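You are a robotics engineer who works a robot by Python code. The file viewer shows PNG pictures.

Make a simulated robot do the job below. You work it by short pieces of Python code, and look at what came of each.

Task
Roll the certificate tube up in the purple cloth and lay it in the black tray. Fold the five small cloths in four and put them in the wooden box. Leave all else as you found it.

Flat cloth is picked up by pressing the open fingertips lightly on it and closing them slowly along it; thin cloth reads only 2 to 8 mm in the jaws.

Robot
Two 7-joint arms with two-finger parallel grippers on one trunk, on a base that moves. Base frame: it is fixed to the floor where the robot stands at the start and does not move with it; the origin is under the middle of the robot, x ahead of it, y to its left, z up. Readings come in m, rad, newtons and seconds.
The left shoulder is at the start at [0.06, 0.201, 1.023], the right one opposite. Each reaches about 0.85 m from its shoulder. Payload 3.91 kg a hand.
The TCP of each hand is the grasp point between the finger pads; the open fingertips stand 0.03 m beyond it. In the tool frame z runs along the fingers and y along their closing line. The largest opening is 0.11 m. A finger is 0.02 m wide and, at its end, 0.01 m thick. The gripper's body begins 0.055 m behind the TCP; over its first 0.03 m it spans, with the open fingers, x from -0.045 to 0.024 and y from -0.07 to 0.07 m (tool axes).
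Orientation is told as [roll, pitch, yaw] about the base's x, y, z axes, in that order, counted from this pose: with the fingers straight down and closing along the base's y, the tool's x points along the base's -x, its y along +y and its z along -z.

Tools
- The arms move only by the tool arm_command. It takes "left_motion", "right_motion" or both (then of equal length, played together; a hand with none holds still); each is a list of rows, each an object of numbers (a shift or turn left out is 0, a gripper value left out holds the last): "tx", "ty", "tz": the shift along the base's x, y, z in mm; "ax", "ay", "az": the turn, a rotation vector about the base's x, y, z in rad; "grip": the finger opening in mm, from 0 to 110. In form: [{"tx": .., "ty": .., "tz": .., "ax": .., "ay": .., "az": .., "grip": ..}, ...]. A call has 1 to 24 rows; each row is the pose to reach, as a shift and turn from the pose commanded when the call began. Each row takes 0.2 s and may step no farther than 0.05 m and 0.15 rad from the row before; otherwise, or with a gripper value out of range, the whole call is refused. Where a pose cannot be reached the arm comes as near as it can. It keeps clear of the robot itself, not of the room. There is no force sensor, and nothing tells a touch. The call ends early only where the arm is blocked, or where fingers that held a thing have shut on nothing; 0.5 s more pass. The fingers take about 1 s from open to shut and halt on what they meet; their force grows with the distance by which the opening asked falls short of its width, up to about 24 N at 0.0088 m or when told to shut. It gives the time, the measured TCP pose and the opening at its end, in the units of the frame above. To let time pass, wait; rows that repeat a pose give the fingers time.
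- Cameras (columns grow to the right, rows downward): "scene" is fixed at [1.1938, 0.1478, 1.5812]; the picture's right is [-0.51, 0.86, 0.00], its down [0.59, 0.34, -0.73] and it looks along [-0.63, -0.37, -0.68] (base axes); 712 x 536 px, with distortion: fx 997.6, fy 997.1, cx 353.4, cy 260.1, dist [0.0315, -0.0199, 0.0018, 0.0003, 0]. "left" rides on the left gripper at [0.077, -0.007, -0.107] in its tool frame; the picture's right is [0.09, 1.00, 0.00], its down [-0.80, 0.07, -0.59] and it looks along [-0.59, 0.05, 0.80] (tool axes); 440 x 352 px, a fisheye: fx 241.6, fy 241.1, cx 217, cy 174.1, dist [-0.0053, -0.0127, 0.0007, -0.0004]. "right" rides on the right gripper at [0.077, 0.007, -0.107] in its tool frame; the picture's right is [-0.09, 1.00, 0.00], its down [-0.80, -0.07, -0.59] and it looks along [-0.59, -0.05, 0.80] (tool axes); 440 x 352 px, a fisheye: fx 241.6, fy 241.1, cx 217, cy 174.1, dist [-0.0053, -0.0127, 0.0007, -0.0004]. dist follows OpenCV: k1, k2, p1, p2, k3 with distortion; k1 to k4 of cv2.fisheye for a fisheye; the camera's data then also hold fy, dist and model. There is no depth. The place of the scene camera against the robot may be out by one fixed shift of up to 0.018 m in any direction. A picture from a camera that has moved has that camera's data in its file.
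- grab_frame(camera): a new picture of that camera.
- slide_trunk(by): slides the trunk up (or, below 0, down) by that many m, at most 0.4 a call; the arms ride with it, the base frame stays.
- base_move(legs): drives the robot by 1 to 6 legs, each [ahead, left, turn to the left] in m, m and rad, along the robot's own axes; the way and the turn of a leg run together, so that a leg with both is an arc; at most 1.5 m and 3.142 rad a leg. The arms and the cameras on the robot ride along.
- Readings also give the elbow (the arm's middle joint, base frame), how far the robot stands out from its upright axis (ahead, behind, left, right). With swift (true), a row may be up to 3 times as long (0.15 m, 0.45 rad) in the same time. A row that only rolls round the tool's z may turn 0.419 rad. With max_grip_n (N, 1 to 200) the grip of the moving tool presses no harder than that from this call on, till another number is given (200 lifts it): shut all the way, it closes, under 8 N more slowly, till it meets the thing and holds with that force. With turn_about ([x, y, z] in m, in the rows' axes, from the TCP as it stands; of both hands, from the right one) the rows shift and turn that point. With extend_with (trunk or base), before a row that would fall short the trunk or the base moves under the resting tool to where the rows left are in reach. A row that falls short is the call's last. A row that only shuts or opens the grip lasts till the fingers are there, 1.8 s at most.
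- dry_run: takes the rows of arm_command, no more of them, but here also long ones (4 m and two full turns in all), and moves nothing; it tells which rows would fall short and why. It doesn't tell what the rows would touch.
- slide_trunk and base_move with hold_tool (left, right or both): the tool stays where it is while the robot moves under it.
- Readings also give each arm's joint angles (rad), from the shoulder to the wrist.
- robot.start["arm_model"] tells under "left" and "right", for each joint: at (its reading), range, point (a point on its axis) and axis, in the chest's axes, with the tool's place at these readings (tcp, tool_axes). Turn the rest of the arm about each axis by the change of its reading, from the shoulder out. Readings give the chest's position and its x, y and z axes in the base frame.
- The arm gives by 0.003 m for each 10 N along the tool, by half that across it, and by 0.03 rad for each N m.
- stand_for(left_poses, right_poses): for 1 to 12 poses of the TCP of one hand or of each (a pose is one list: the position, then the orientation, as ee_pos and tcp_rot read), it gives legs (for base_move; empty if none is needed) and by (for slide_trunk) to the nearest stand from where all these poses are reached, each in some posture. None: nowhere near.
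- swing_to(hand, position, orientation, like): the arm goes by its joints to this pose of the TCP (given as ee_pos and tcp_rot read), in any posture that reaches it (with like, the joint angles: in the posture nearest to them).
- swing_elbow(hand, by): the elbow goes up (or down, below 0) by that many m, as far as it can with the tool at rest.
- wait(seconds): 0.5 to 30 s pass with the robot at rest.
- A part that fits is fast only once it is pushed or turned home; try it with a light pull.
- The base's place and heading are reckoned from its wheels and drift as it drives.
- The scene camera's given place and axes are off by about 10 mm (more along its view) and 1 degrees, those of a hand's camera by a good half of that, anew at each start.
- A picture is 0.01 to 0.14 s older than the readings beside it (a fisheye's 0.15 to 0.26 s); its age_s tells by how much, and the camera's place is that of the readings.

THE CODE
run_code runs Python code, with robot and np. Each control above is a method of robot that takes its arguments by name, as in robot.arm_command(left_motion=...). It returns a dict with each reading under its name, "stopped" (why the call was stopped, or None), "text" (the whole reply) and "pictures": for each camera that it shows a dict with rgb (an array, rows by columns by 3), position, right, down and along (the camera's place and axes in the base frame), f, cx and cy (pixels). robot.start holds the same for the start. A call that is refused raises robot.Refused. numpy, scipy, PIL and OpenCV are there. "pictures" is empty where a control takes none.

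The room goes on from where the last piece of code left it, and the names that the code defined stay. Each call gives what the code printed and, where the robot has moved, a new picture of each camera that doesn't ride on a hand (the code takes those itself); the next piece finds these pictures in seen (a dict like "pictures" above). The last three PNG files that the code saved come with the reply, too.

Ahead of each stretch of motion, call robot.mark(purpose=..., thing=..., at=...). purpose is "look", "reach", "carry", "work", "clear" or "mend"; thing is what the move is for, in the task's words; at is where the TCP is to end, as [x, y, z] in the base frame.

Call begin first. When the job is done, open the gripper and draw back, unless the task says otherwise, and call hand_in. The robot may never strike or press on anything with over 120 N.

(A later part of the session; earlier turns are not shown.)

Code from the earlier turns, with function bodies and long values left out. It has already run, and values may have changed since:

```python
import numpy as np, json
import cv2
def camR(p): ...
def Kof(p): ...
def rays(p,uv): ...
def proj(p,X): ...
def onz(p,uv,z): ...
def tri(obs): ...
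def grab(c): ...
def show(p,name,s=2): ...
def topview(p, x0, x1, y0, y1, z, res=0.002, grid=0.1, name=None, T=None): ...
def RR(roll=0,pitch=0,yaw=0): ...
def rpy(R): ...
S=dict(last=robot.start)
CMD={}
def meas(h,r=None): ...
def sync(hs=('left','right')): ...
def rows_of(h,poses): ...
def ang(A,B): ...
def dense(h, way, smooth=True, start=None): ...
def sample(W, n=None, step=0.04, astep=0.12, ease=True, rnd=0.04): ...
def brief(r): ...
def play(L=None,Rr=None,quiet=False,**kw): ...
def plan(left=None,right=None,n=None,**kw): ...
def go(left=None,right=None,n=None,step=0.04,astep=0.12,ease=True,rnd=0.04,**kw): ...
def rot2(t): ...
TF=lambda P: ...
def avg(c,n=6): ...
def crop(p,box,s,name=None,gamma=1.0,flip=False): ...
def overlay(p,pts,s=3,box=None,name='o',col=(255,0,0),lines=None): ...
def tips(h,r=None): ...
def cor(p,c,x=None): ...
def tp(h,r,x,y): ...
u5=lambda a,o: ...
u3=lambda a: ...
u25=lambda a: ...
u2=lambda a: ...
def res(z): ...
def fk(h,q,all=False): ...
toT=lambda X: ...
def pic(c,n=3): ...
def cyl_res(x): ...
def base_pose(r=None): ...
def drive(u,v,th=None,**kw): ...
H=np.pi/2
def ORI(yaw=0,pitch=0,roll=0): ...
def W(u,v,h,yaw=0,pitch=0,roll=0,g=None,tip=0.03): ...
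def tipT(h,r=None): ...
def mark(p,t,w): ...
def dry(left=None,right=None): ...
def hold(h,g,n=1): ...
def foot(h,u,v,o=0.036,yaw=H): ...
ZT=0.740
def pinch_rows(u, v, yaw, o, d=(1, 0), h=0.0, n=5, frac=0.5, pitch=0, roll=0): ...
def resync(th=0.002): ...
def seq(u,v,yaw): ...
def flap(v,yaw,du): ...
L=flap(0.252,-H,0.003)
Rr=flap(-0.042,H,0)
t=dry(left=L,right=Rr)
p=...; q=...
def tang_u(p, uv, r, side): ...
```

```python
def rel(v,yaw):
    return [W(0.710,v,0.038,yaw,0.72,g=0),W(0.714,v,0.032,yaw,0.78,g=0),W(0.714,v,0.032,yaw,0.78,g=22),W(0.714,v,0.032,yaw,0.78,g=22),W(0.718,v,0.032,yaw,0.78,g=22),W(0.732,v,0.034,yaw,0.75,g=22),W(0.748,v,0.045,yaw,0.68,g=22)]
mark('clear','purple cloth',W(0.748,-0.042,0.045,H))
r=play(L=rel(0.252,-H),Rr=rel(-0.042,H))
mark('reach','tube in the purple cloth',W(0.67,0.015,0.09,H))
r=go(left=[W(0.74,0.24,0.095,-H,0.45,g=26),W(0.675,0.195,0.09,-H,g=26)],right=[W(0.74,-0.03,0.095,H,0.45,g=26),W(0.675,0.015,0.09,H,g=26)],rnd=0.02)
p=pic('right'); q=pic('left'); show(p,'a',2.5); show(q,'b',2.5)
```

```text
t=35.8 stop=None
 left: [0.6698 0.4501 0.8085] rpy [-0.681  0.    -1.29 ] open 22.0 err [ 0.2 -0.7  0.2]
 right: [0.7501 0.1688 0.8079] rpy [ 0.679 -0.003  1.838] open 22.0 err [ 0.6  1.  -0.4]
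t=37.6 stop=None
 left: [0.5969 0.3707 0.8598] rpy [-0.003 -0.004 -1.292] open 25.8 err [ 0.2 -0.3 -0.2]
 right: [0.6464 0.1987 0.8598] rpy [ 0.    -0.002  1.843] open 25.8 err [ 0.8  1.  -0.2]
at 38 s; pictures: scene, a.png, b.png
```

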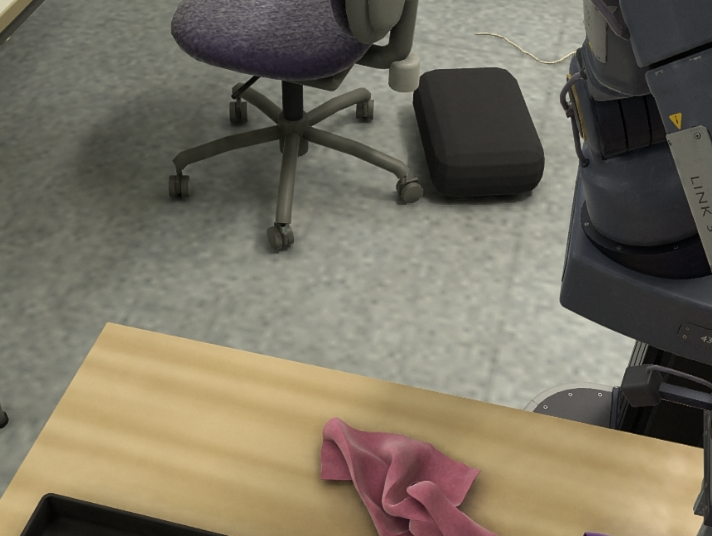

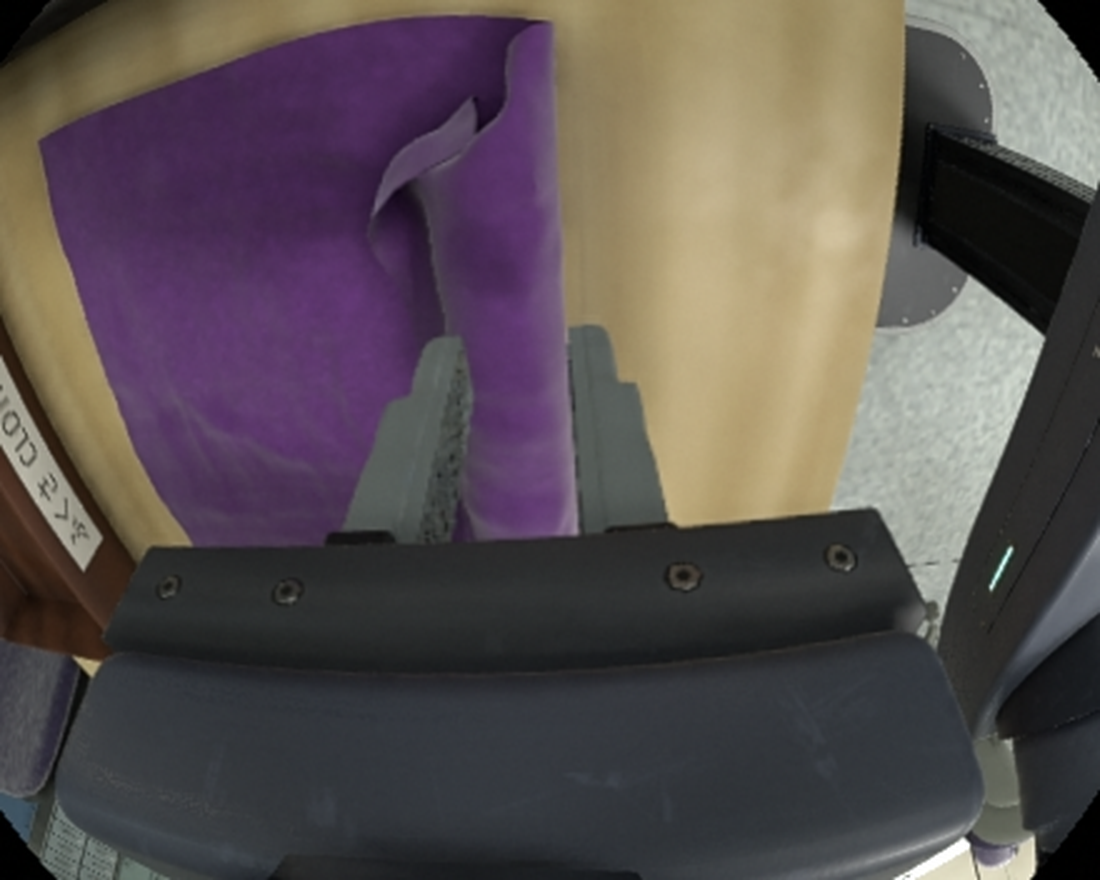

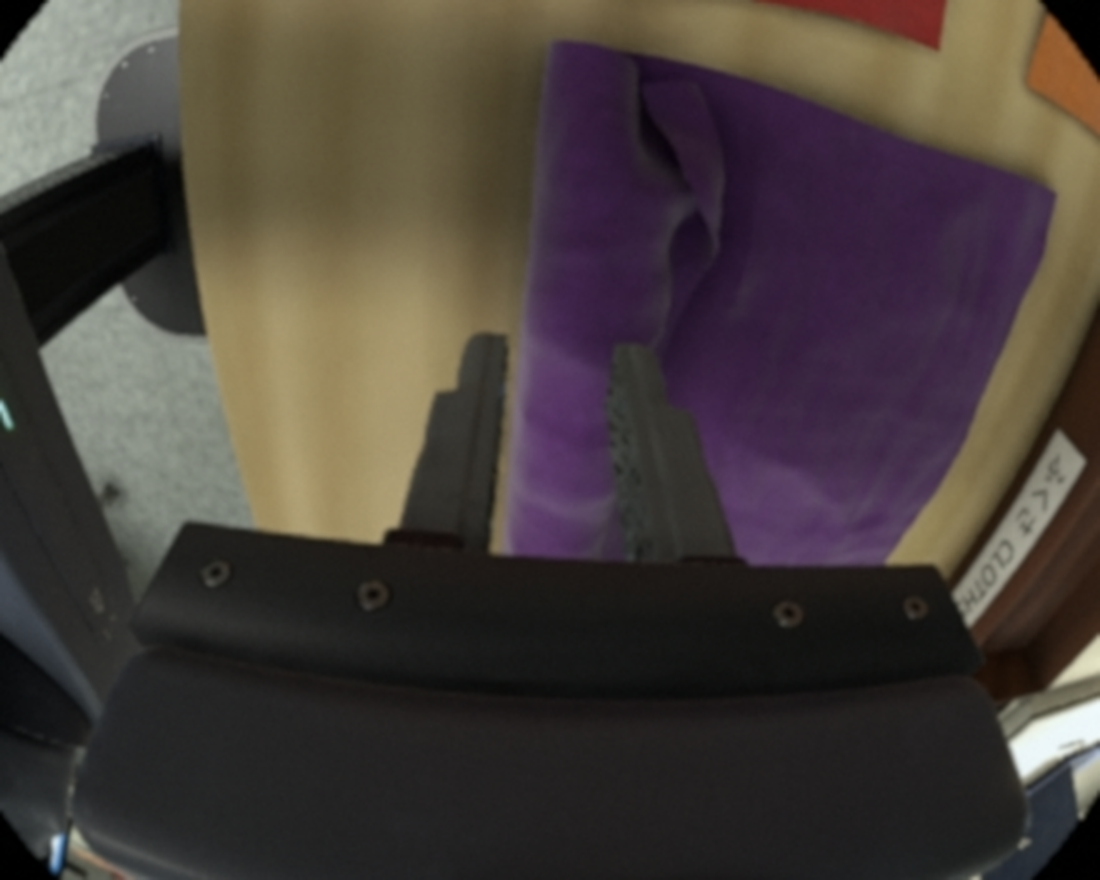

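```python
def cmask(p,col):
    a=p['rgb'].astype(float); hsv=cv2.cvtColor(p['rgb'],cv2.COLOR_RGB2HSV_FULL).astype(float); hue=hsv[...,0]*360/256; s=hsv[...,1]/255; v=hsv[...,2]/255
    rng={'purple':(255,315,0.25),'red':(345,372,0.45),'green':(95,170,0.25),'blue':(205,245,0.33),'orange':(12,32,0.55),'pink':(320,358,0.25)}[col]
    hh=np.where(hue<rng[0]-100,hue+360,hue)
    return (hh>=rng[0])&(hh<=rng[1])&(s>rng[2])&(v>0.10)
def rear_edge(p,hand,r,rows):
    m=cmask(p,'purple'); out=[]
    for y in rows:
        xs=np.nonzero(m[y,120:330])[0]+120
        if len(xs): out.append(tang_u(p,((xs.max()+.5) if hand=='right' else (xs.min()-.5),y),r,-1))
    return [(float(a),float(b)) for a,b in out]
print(rear_edge(p,'right',0.023,range(20,215,15)))
print(rear_edge(q,'left',0.023,range(25,215,15)))
topview(p,0.6,0.98,-0.12,0.33,ZT+0.0,res=0.0005,grid=0.05,name='a',T=TF)
topview(q,0.6,0.98,-0.12,0.33,ZT+0.0,res=0.0005,grid=0.05,name='b',T=TF)
def stroke_profile(r,gap,a0,a1,t=0.008):
    # finger-pair centre (u,h) against roll advance s; roll centre starts at u=0
    be=np.arcsin(gap/2/r); out=[]; s=0
    def corner(c,aa,ab):
        nonlocal s
        for a in np.linspace(aa,ab,20): out.append((s+r*(a-aa)+r*np.sin(a)-c,r+r*np.cos(a),s+r*(a-aa)))
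        s+=r*(ab-aa)
    def flat(c):
        nonlocal s
        for e in np.linspace(0,t,8): out.append((s+e-(c-e),2*r,s+e))
        s+=t
    corner(gap/2+t,-a0,0); flat(gap/2+t); corner(gap/2,0,be); corner(-gap/2,-be,0); flat(-gap/2); corner(-gap/2-t,0,a1)
    return np.array(out)
pr=stroke_profile(0.0228,0.026,0.5,0.5); print(np.round(pr[::6],4),pr[-1])
```

```text
[(0.6835, -0.062), (0.6846, -0.049), (0.6866, -0.037), (0.6886, -0.024), (0.6881, -0.01), (0.6884, 0.004), (0.6888, 0.018), (0.6891, 0.033), (0.6904, 0.049), (0.6937, 0.066), (0.6921, 0.085), (0.6926, 0.105), (0.693, 0.128)]
[(0.6898, 0.27), (0.6894, 0.257), (0.6905, 0.244), (0.6916, 0.231), (0.692, 0.218), (0.6923, 0.204), (0.69, 0.19), (0.6903, 0.175), (0.6915, 0.159), (0.6908, 0.142), (0.691, 0.123), (0.6924, 0.103), (0.6915, 0.08)]
[[-0.0319  0.0428  0.    ]
 [-0.025   0.0443  0.0036]
 [-0.018   0.0452  0.0072]
 [-0.0108  0.0456  0.0108]
 [-0.0005  0.0456  0.016 ]
 [ 0.0093  0.0456  0.0209]
 [ 0.018   0.0449  0.0252]
 [ 0.0264  0.0434  0.0296]
 [ 0.0332  0.0415  0.0332]
 [ 0.0414  0.0437  0.0376]
 [ 0.0499  0.045   0.042 ]
 [ 0.0586  0.0456  0.0463]
 [ 0.0692  0.0456  0.0516]
 [ 0.0785  0.0456  0.0563]
 [ 0.0856  0.0451  0.0599]
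 [ 0.0927  0.0441  0.0635]] [0.09839731 0.04280888 0.0664664 ]
at 38 s; pictures: a.png, b.png
```

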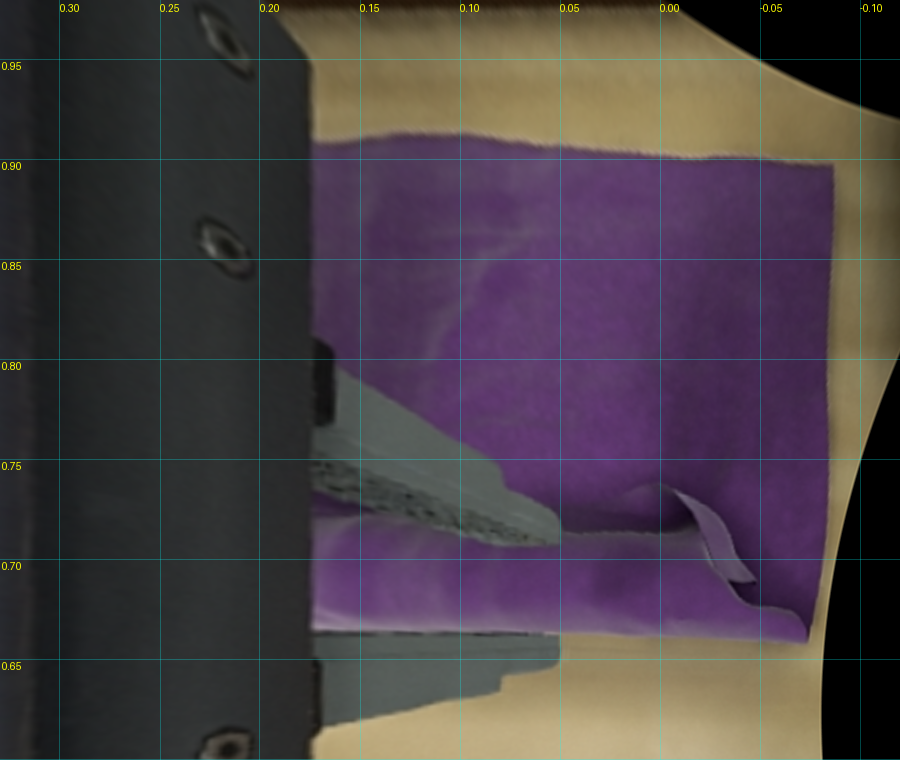

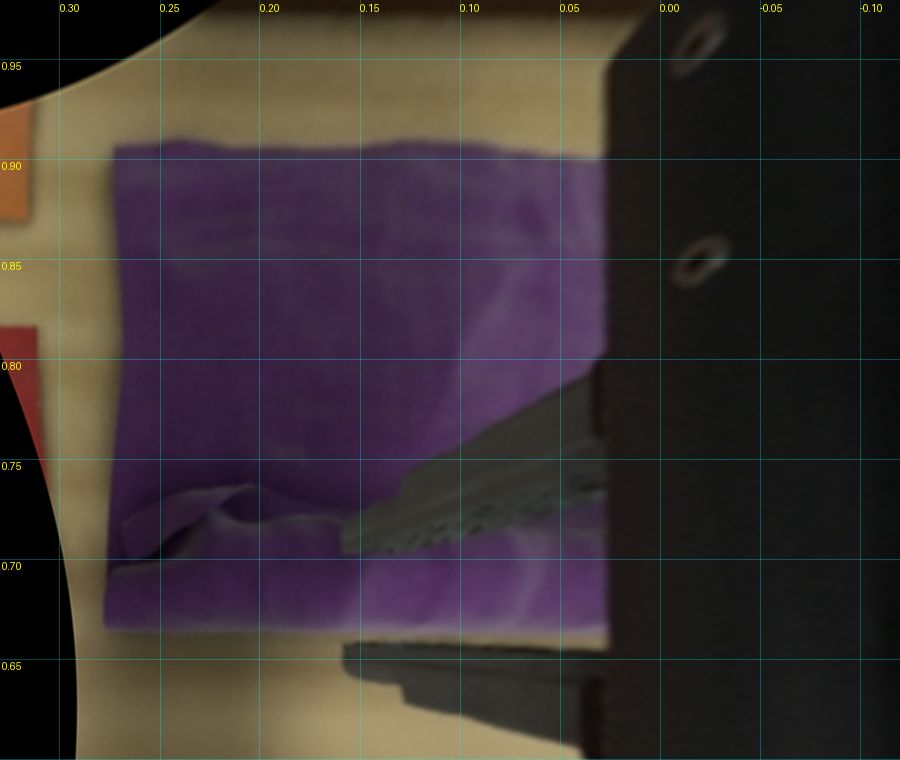

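```python
def stroke_rows(u0,v,yaw,r,gap=0.026,a0=0.5,a1=0.5,press=0.002,du=0.011,upto=None,frm=None,pitch=0):
    pr=stroke_profile(r,gap,a0,a1)
    lo=pr[0,0] if frm is None else frm; hi=pr[-1,0] if upto is None else upto
    us=np.linspace(lo,hi,int(np.ceil((hi-lo)/du))+1)
    return [W(u0+x,v,np.interp(x,pr[:,0],pr[:,1])-press,yaw,pitch,g=gap*1000) for x in us],np.interp(hi,pr[:,0],pr[:,2])
def first(u0,v,yaw):
    st,adv=stroke_rows(u0,v,yaw,0.0228,upto=0.068)
    return [W(u0-0.026,v,0.072,yaw,g=26),W(u0-0.033,v,0.054,yaw,g=26),W(u0-0.034,v,0.045,yaw,g=26)]+st
L=first(0.691,0.195,-H); Rr=first(0.689,0.015,H)
mark('work','roll the certificate tube up in the purple cloth',Rr[-1])
r=play(L=L,Rr=Rr); print(tipT('left'),tipT('right'))
p=pic('right'); q=pic('left'); show(p,'a',2); show(q,'b',2)
print(rear_edge(p,'right',0.023,range(20,125,15)))
print(rear_edge(q,'left',0.023,range(25,125,15)))
```

```text
t=40.7 stop=None
 left: [0.6777 0.3932 0.8161] rpy [-0.003 -0.005 -1.295] open 25.8 err [ 0.2 -0.6  2.5]
 right: [0.7254 0.2205 0.8156] rpy [ 0.005 -0.002  1.845] open 26.2 err [0.9 0.5 2. ]
[0.75891793 0.19424816 0.04610051] [0.75786939 0.01529473 0.04560043]
[(0.7452, -0.062), (0.7452, -0.052), (0.7451, -0.042), (0.7455, -0.031), (0.7459, -0.021), (0.7476, -0.01), (0.7486, 0.001)]
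[(0.7486, 0.268), (0.7485, 0.258), (0.7483, 0.249), (0.7506, 0.239), (0.7503, 0.228), (0.7498, 0.218), (0.7507, 0.207)]
at 41 s; pictures: scene, a.png, b.png
```

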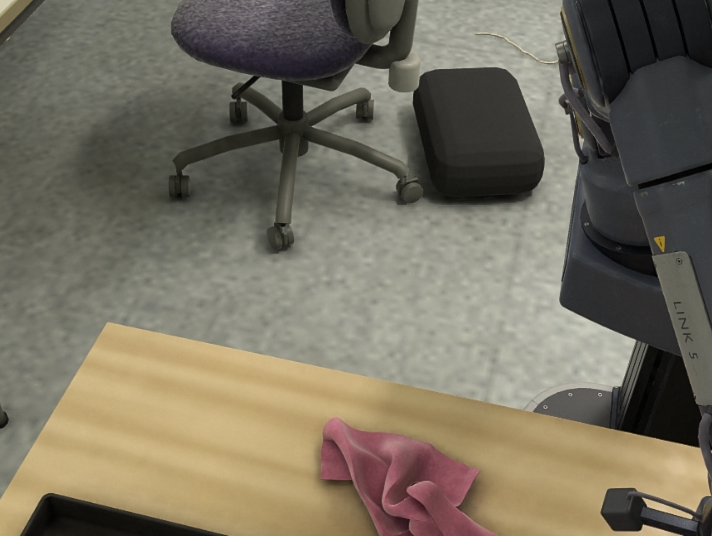

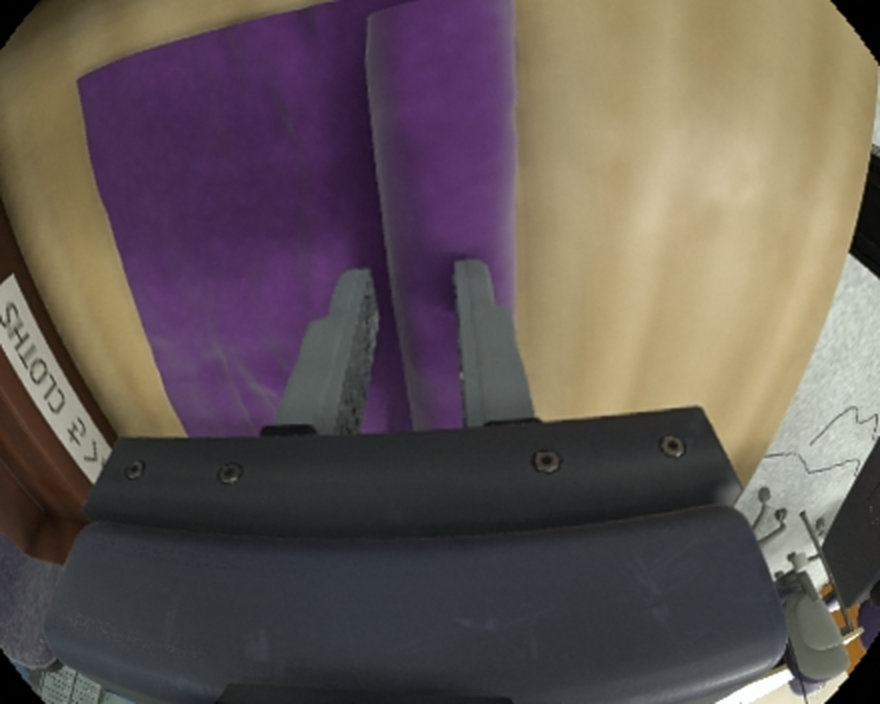

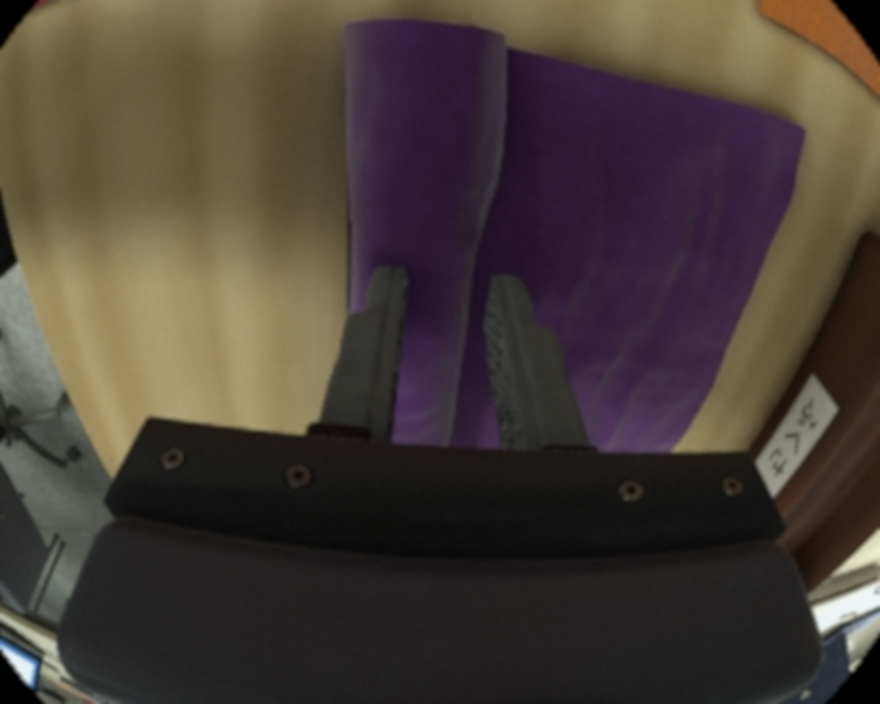

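```python
resync(0.0015)
def fin(u0,v,yaw,r,frm,press,unext):
    st,adv=stroke_rows(u0,v,yaw,r,frm=frm,press=press)
    e=toT(st[-1][0])[0]
    return st[1:]+[W(e+0.001,v,2*r+0.006,yaw,g=26),W(e-0.012,v,2*r+0.016,yaw,g=26),W((e+unext)/2-0.012,v,2*r+0.02,yaw,g=26),W(unext-0.03,v,2*r+0.014,yaw,g=26)]
L=fin(0.7045,0.195,-H,0.023,0.0545,0.0013,0.771); Rr=fin(0.7035,0.015,H,0.0228,0.0545,0.0013,0.77)
r=play(L=L,Rr=Rr); print(tipT('left'),tipT('right'))
p=pic('right'); q=pic('left'); show(p,'a',2); show(q,'b',2)
print(rear_edge(p,'right',0.0235,range(20,125,15)))
print(rear_edge(q,'left',0.0235,range(25,125,15)))
```

```text
resync left
resync right
t=43.0 stop=None
 left: [0.66   0.3895 0.8278] rpy [ 0.    -0.005 -1.293] open 25.8 err [-0.2  0.6 -2.2]
 right: [0.7076 0.2154 0.8278] rpy [ 0.002 -0.002  1.845] open 25.8 err [-0.5  0.  -1.8]
[0.74096858 0.19549364 0.05780037] [0.73944333 0.01521982 0.05780012]
[(0.7561, -0.064), (0.7579, -0.053), (0.7604, -0.042), (0.763, -0.031), (0.7636, -0.02), (0.7641, -0.008), (0.7648, 0.004)]
[(0.749, 0.27), (0.7518, 0.26), (0.752, 0.249), (0.7536, 0.238), (0.7544, 0.227), (0.7546, 0.216), (0.7563, 0.204)]
at 43 s; pictures: scene, a.png, b.png
```

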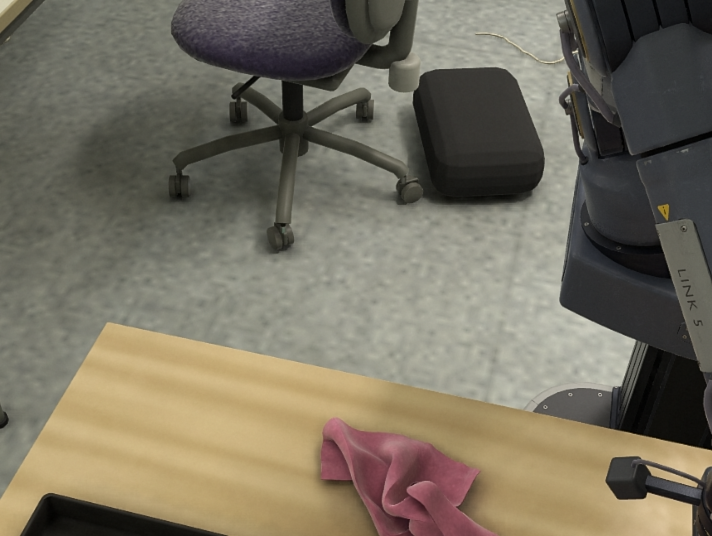

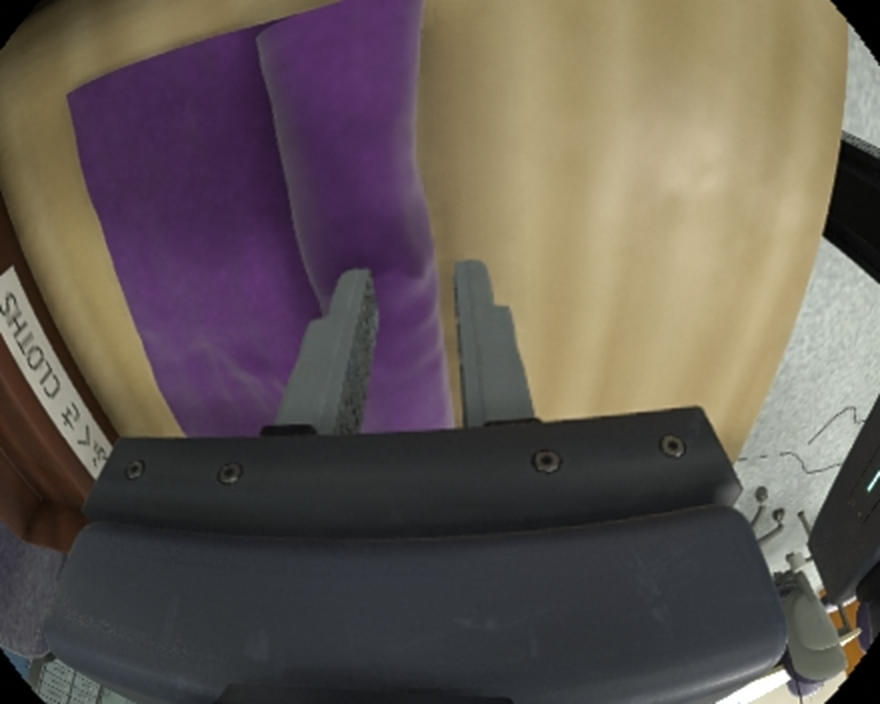

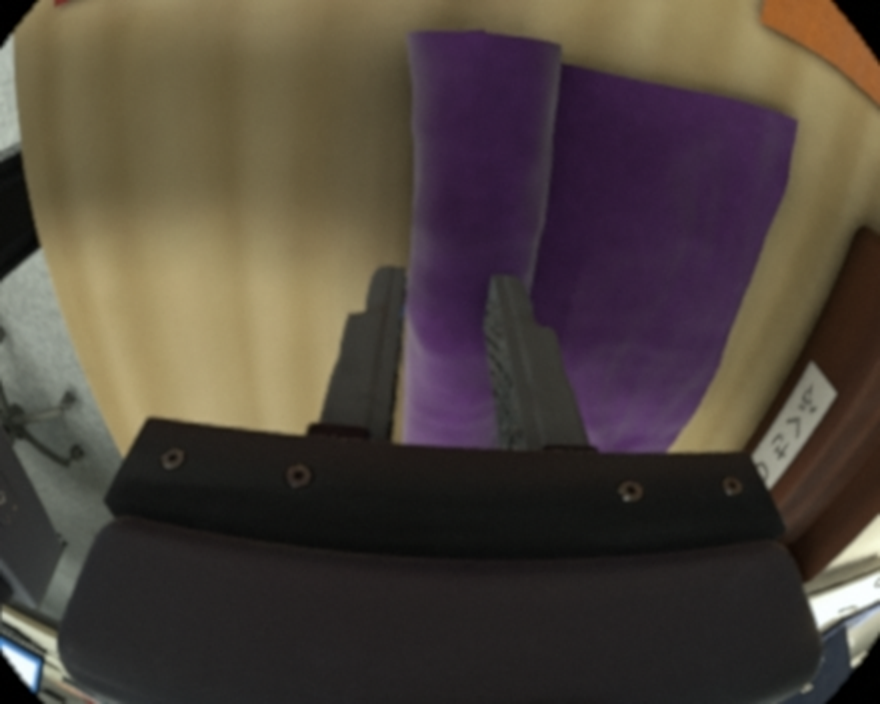

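```python
resync(0.0015)
print(rear_edge(p,'right',0.0235,range(110,216,15)))
print(rear_edge(q,'left',0.0235,range(110,221,15)))
topview(p,0.68,0.95,-0.12,0.2,ZT+0.0235,res=0.0004,grid=0.05,name='a',T=TF)
q2=dict(q); q2['rgb']=((q['rgb']/255.)**0.65*255).astype(np.uint8)
topview(q2,0.68,0.95,0.0,0.32,ZT+0.0235,res=0.0004,grid=0.05,name='b',T=TF)
```

```text
resync left
resync right
[(0.7648, 0.004), (0.7608, 0.017), (0.7638, 0.031), (0.7603, 0.046), (0.76, 0.061), (0.7597, 0.078), (0.7593, 0.097), (0.7693, 0.119)]
[(0.7552, 0.208), (0.7569, 0.195), (0.754, 0.182), (0.7525, 0.168), (0.7576, 0.153), (0.7596, 0.136), (0.7571, 0.118), (0.7573, 0.098)]
at 43 s; pictures: a.png, b.png
```

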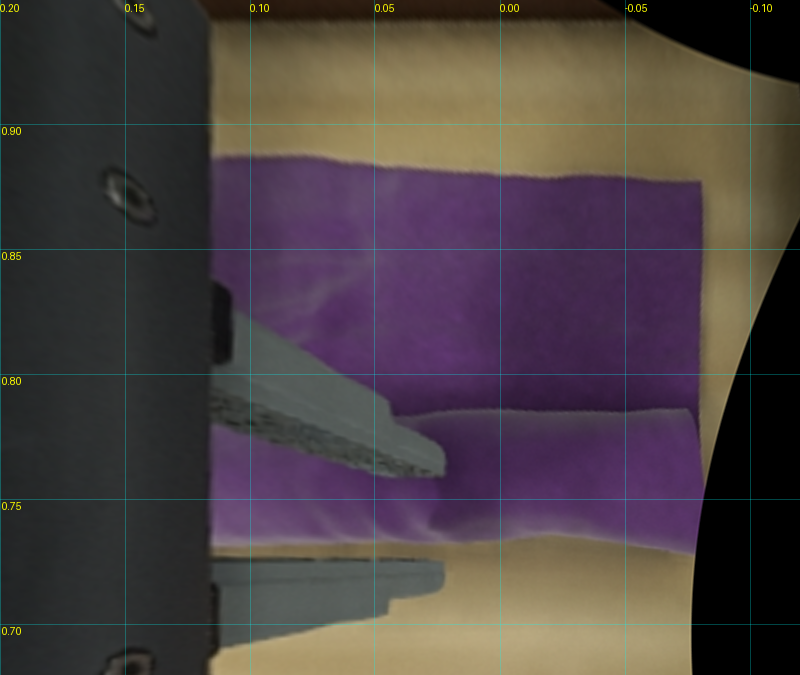

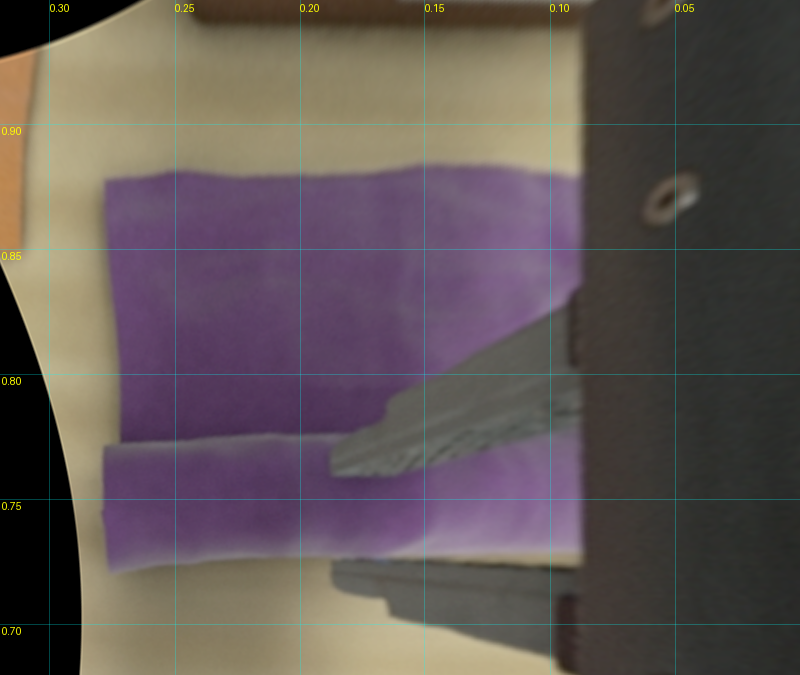

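```python
def full(u0,v,yaw,r,unext,gap=0.03,a0=0.45,a1=0.35,press=0.0017,k=0.0,back=True):
    pr=stroke_profile(r,gap,a0,a1); us=np.linspace(pr[0,0],pr[-1,0],13); g=gap*1000
    hs=np.interp(us,pr[:,0],pr[:,1])-press; uu=u0+us+np.linspace(0,k,13)
    out=[W(uu[0]-0.002,v,hs[0]+0.006,yaw,g=g)]+[W(a,v,b,yaw,g=g) for a,b in zip(uu,hs)]
    e=uu[-1]; out+=[W(e+0.005,v,hs[-1]+0.003,yaw,g=g),W(e+0.006,v,2*r+0.012,yaw,g=g)]
    if back: out+=[W(e-0.015,v,2*r+0.022,yaw,g=g),W((e+unext)/2-0.02,v,2*r+0.024,yaw,g=g),W(unext-0.032,v,2*r+0.016,yaw,g=g)]
    return out
L=full(0.755,0.195,-H,0.0238,0.827,k=0.008); Rr=full(0.761,0.015,H,0.0238,0.829,k=0.003)
print(dry(left=L,right=Rr))
mark('work','roll the certificate tube up in the purple cloth',Rr[-4])
r=play(L=L,Rr=Rr); print(tipT('left'),tipT('right'))
p=pic('right'); q=pic('left'); show(p,'a',2); show(q,'b',2)
print(rear_edge(p,'right',0.024,range(20,205,20)))
print(rear_edge(q,'left',0.024,range(25,205,20)))
```

```text
every row is in reach
t=47.3 stop=None
 left: [0.7124 0.4038 0.8343] rpy [ 0.002 -0.005 -1.293] open 30.0 err [0.2 0.2 0.7]
 right: [0.763  0.2313 0.8336] rpy [ 0.002 -0.002  1.843] open 30.0 err [0.  0.4 0. ]
[0.79534278 0.19502743 0.06430043] [0.7970794  0.0154788  0.06360012]
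[(0.7602, -0.061), (0.7628, -0.047), (0.766, -0.032), (0.7654, -0.016), (0.766, -0.001), (0.7624, 0.016), (0.7582, 0.034), (0.7596, 0.054), (0.7599, 0.076), (0.7619, 0.101)]
[(0.7551, 0.269), (0.759, 0.254), (0.759, 0.24), (0.7603, 0.225), (0.759, 0.209), (0.7614, 0.192), (0.7595, 0.174), (0.7608, 0.154), (0.7648, 0.132)]
at 47 s; pictures: scene, a.png, b.png
```

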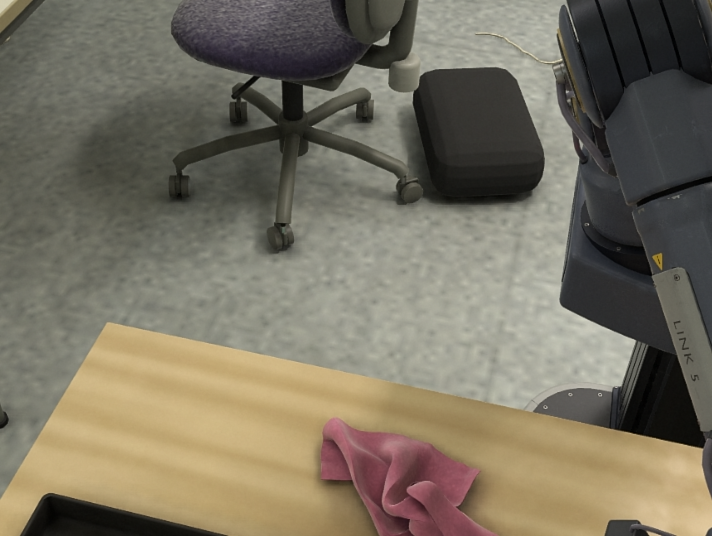

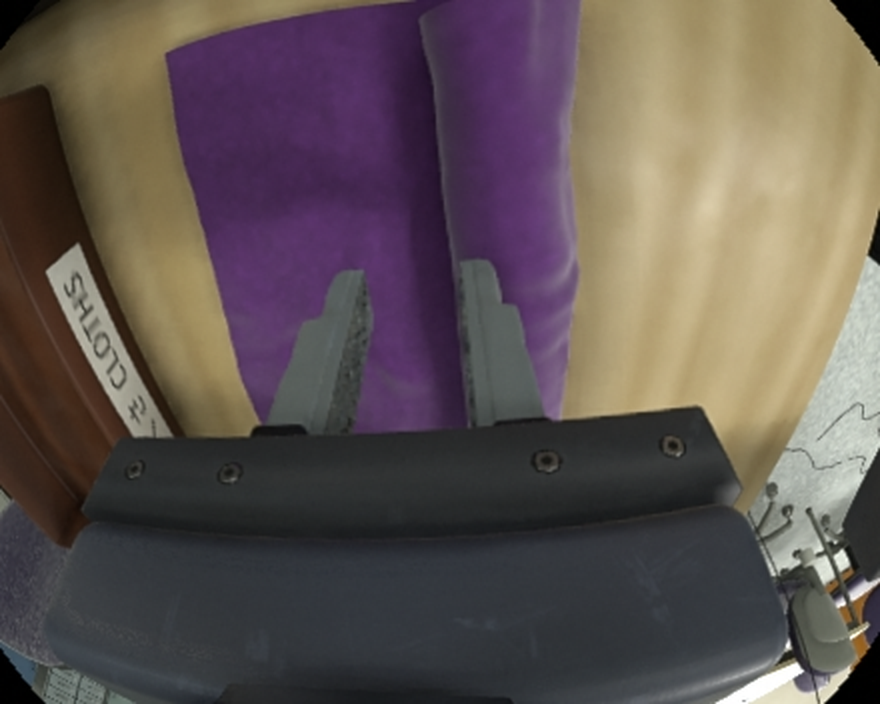

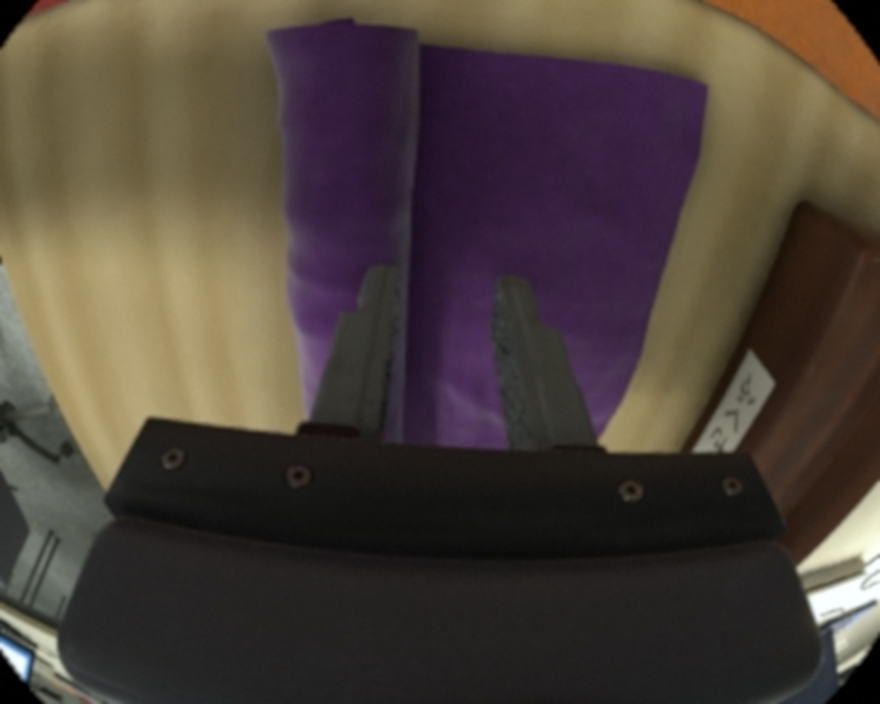

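```python
def stroke2(u0,v,yaw,top,gap=0.026,a0=0.45,press=0.0022,upto=0.068,k=0.004):
    r=0.0232; pr=stroke_profile(r,gap,a0,0.4); us=np.linspace(pr[0,0],upto,11); g=gap*1000
    hs=np.interp(us,pr[:,0],pr[:,1])-2*r+top-press; uu=u0+us+np.linspace(0,k,11)
    return [W(uu[0]-0.002,v,hs[0]+0.007,yaw,g=g)]+[W(a,v,b,yaw,g=g) for a,b in zip(uu,hs)]
def back(u1,u0,v,yaw): return [W((u1+u0-0.03)/2,v,0.066,yaw,g=26),W(u0-0.03,v,0.061,yaw,g=26)]
L=back(0.795,0.760,0.195,-H)+stroke2(0.760,0.195,-H,0.046); Rr=back(0.797,0.763,0.015,H)+stroke2(0.763,0.015,H,0.0457)
mark('mend','roll the certificate tube up in the purple cloth',Rr[-1])
r=play(L=L,Rr=Rr); print(tipT('left'),tipT('right'))
p=pic('right'); q=pic('left'); show(p,'a',2); show(q,'b',2)
print(rear_edge(p,'right',0.0235,range(20,125,15)))
print(rear_edge(q,'left',0.0235,range(25,125,15)))
```

```text
t=50.6 stop=None
 left: [0.7475 0.4137 0.8158] rpy [-0.005 -0.004 -1.293] open 25.8 err [-0.3  0.1  2. ]
 right: [0.7991 0.2422 0.8159] rpy [ 0.007 -0.003  1.843] open 25.8 err [-0.5  1.   2.4]
[0.83160214 0.19505355 0.04580061] [0.8346329  0.01619681 0.04590087]
[(0.8135, -0.06), (0.8153, -0.05), (0.8157, -0.04), (0.8187, -0.03), (0.819, -0.02), (0.8151, -0.009), (0.8187, 0.002)]
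[(0.8064, 0.269), (0.8067, 0.259), (0.8082, 0.25), (0.8083, 0.24), (0.8083, 0.229), (0.8082, 0.219), (0.8072, 0.208)]
at 51 s; pictures: scene, a.png, b.png
```

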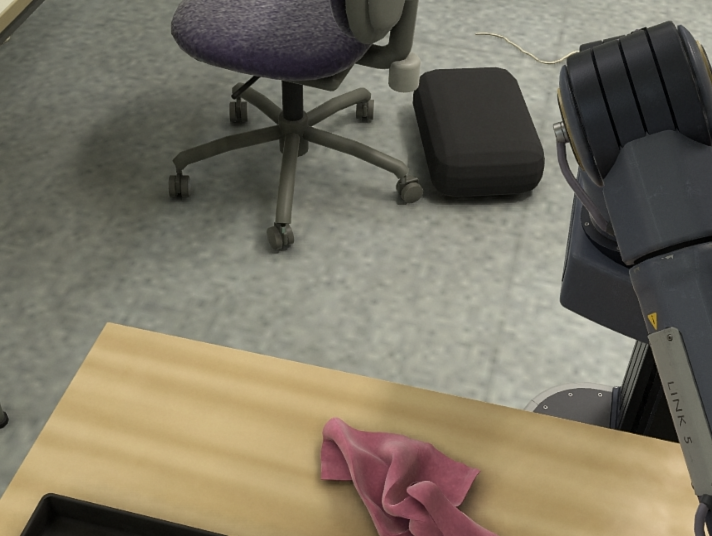

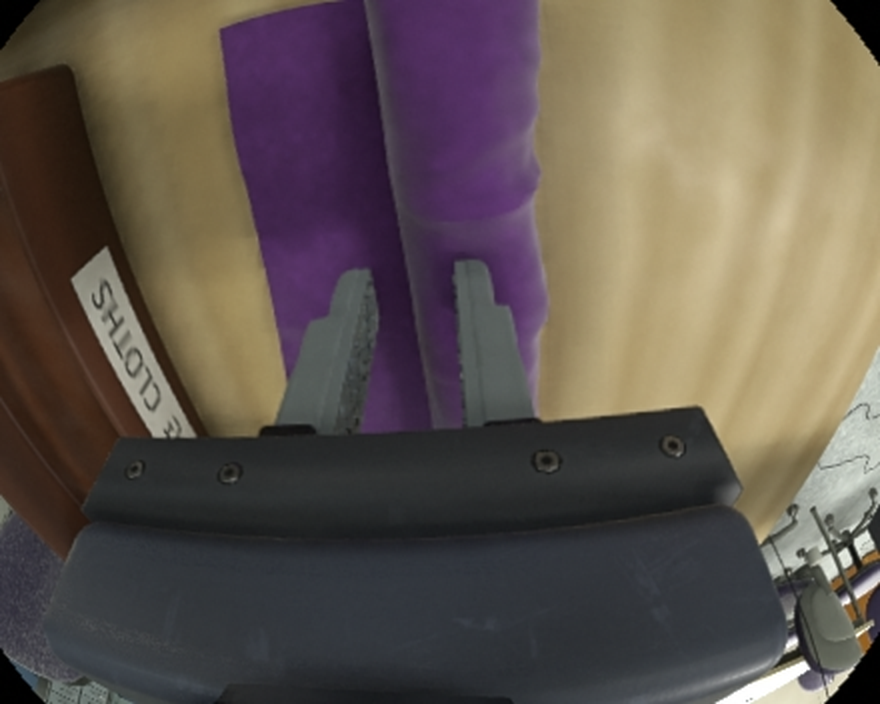

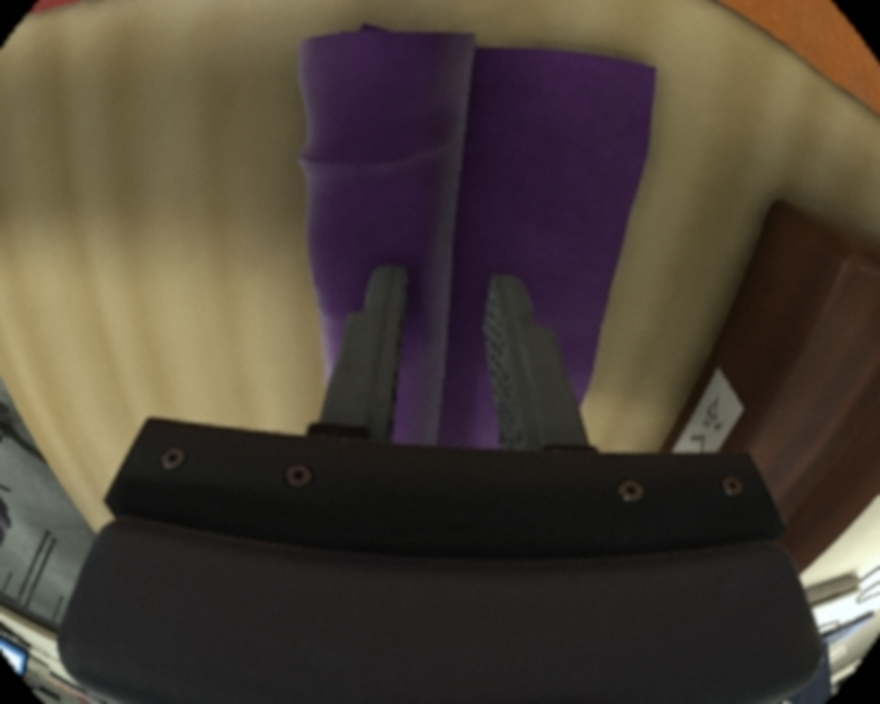

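```python
def reset(h,u0,v,yaw,top,a0=0.4,press=0.002,gap=0.026):
    u1=toT(CMD[h][0])[0]; r=0.0229; pr=stroke_profile(r,gap,a0,0.4); us=u0+pr[0,0]; hs=pr[0,1]-2*r+top-press
    return [W(u1,v,0.056,yaw,g=26),W((u1+us)/2,v,0.062,yaw,g=26),W(us,v,0.056,yaw,g=26),W(us,v,hs+0.002,yaw,g=26),W(us,v,hs,yaw,g=26)]
def roll_on(u0,v,yaw,top,a0=0.4,upto=0.076,press=0.002,gap=0.026,k=0.002,n=11):
    r=0.0229; pr=stroke_profile(r,gap,a0,0.4); us=np.linspace(pr[0,0],upto,n)
    hs=np.interp(us,pr[:,0],pr[:,1])-2*r+top-press; uu=u0+us+np.linspace(0,k,n)
    print('advance',np.interp(upto,pr[:,0],pr[:,2]))
    return [W(a,v,b,yaw,g=26) for a,b in zip(uu,hs)][1:]
a=reset('left',0.810,0.195,-H,0.0458); b=reset('right',0.816,0.015,H,0.0458)
L=a+[a[-1]]*5+roll_on(0.810,0.195,-H,0.0458,k=0.005); Rr=hold('right',26,5)+b+roll_on(0.816,0.015,H,0.0458,k=0.001)
print(dry(left=L,right=Rr))
mark('work','roll the certificate tube up in the purple cloth',Rr[-1])
r=play(L=L,Rr=Rr); print(tipT('left'),tipT('right'))
p=pic('right'); q=pic('left'); show(p,'a',2); show(q,'b',2)
print(rear_edge(p,'right',0.0235,range(20,125,15)))
print(rear_edge(q,'left',0.0235,range(25,125,15)))
```

```text
advance 0.05390477681638612
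advance 0.05390477681638612
every row is in reach
t=55.1 stop=None
 left: [0.8041 0.4296 0.8153] rpy [-0.005 -0.004 -1.293] open 25.8 err [-0.5 -0.   1.5]
 right: [0.8549 0.2573 0.8153] rpy [ 0.005 -0.003  1.843] open 25.8 err [-0.5  0.4  1.5]
[0.890393   0.19498656 0.04530061] [0.89249658 0.01557694 0.04530051]
[(0.8696, -0.061), (0.8688, -0.051), (0.8678, -0.041), (0.87, -0.031), (0.8702, -0.021), (0.871, -0.01), (0.8695, 0.001)]
[(0.8654, 0.269), (0.8638, 0.259), (0.8653, 0.25), (0.866, 0.24), (0.8659, 0.23), (0.8665, 0.219), (0.8655, 0.208)]
at 55 s; pictures: scene, a.png, b.png
```

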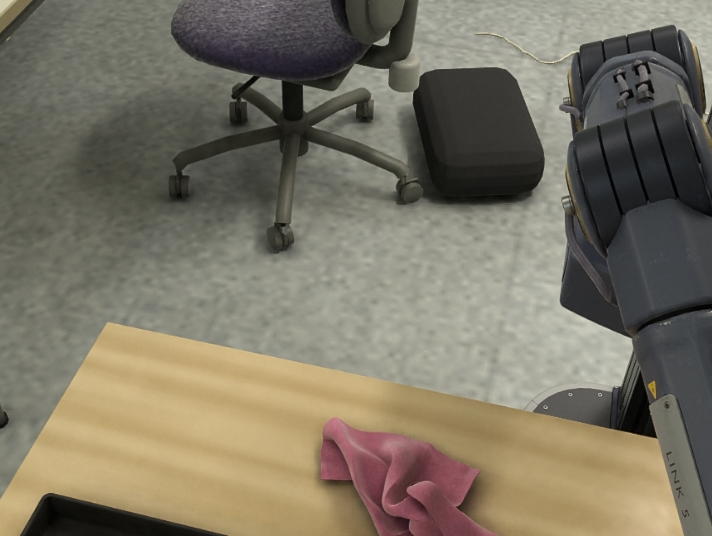

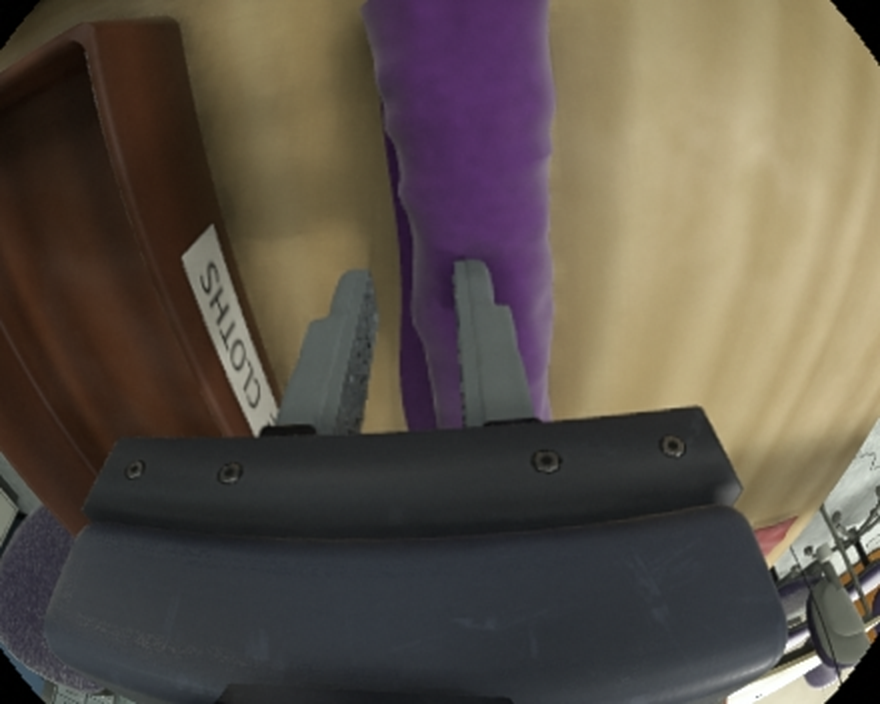

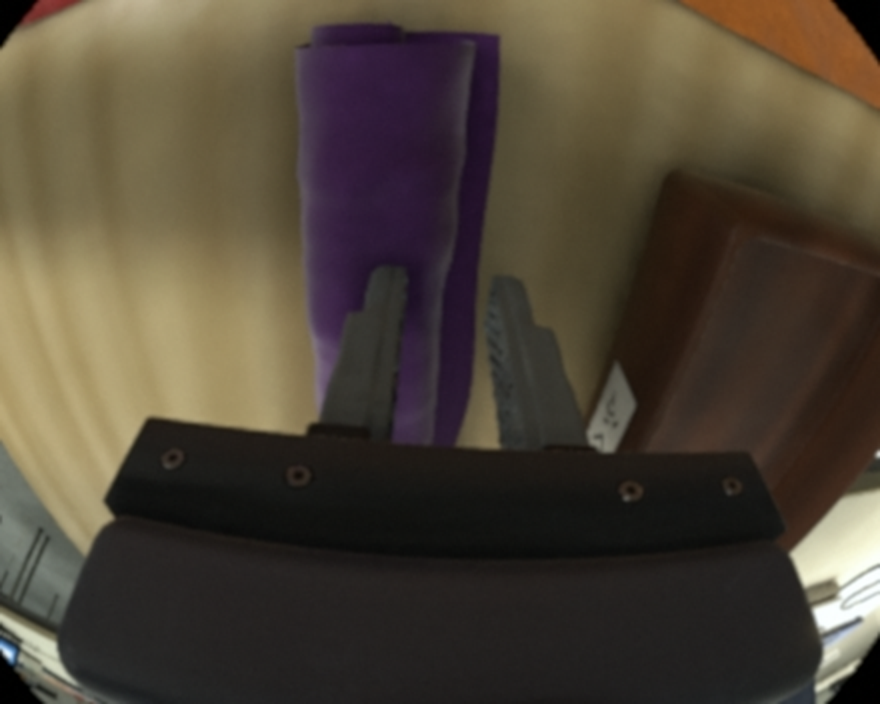

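```python
def reset2(h,u0,v,yaw,top,**kw):
    v1=toT(CMD[h][0])[1]; a=reset(h,u0,v,yaw,top,**kw)
    for i,f in ((0,1.0),(1,0.5)): a[i]=(a[i][0]+TF([0,(v1-v)*f,0]),a[i][1],a[i][2])
    return a
a=reset2('left',0.867,0.215,-H,0.0456); b=reset2('right',0.871,0.045,H,0.0456)
L=a+[a[-1]]*5+roll_on(0.867,0.215,-H,0.0456,upto=0.060,k=0.003,n=10); Rr=hold('right',26,5)+b+roll_on(0.871,0.045,H,0.0456,upto=0.060,k=0.001,n=10)
t=dry(left=L,right=Rr); print(t)
if 'every row' in t:
    mark('work','roll the certificate tube up in the purple cloth',Rr[-1])
    r=play(L=L,Rr=Rr); print(tipT('left'),tipT('right'))
    p=pic('right'); q=pic('left'); show(p,'a',2); show(q,'b',2)
    print(rear_edge(p,'right',0.0235,range(20,125,15)))
    print(rear_edge(q,'left',0.0235,range(45,125,15)))
```

```text
advance 0.04590454213332238
advance 0.04590454213332238
every row is in reach
t=59.3 stop=None
 left: [0.8366 0.4599 0.8161] rpy [-0.003 -0.005 -1.292] open 25.8 err [-0.1  0.4  2.5]
 right: [0.885  0.2973 0.8158] rpy [ 0.005 -0.005  1.843] open 25.8 err [0.2 0.9 2.2]
[0.92995993 0.21529284 0.04610051] [0.93232762 0.04596039 0.04580075]
[(0.9156, -0.031), (0.9181, -0.021), (0.9179, -0.011), (0.9177, -0.001), (0.9167, 0.01), (0.9163, 0.02), (0.9164, 0.031)]
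[(0.9151, 0.276), (0.9122, 0.266), (0.9144, 0.256), (0.9179, 0.246), (0.9187, 0.235), (0.9189, 0.224)]
at 59 s; pictures: scene, a.png, b.png
```

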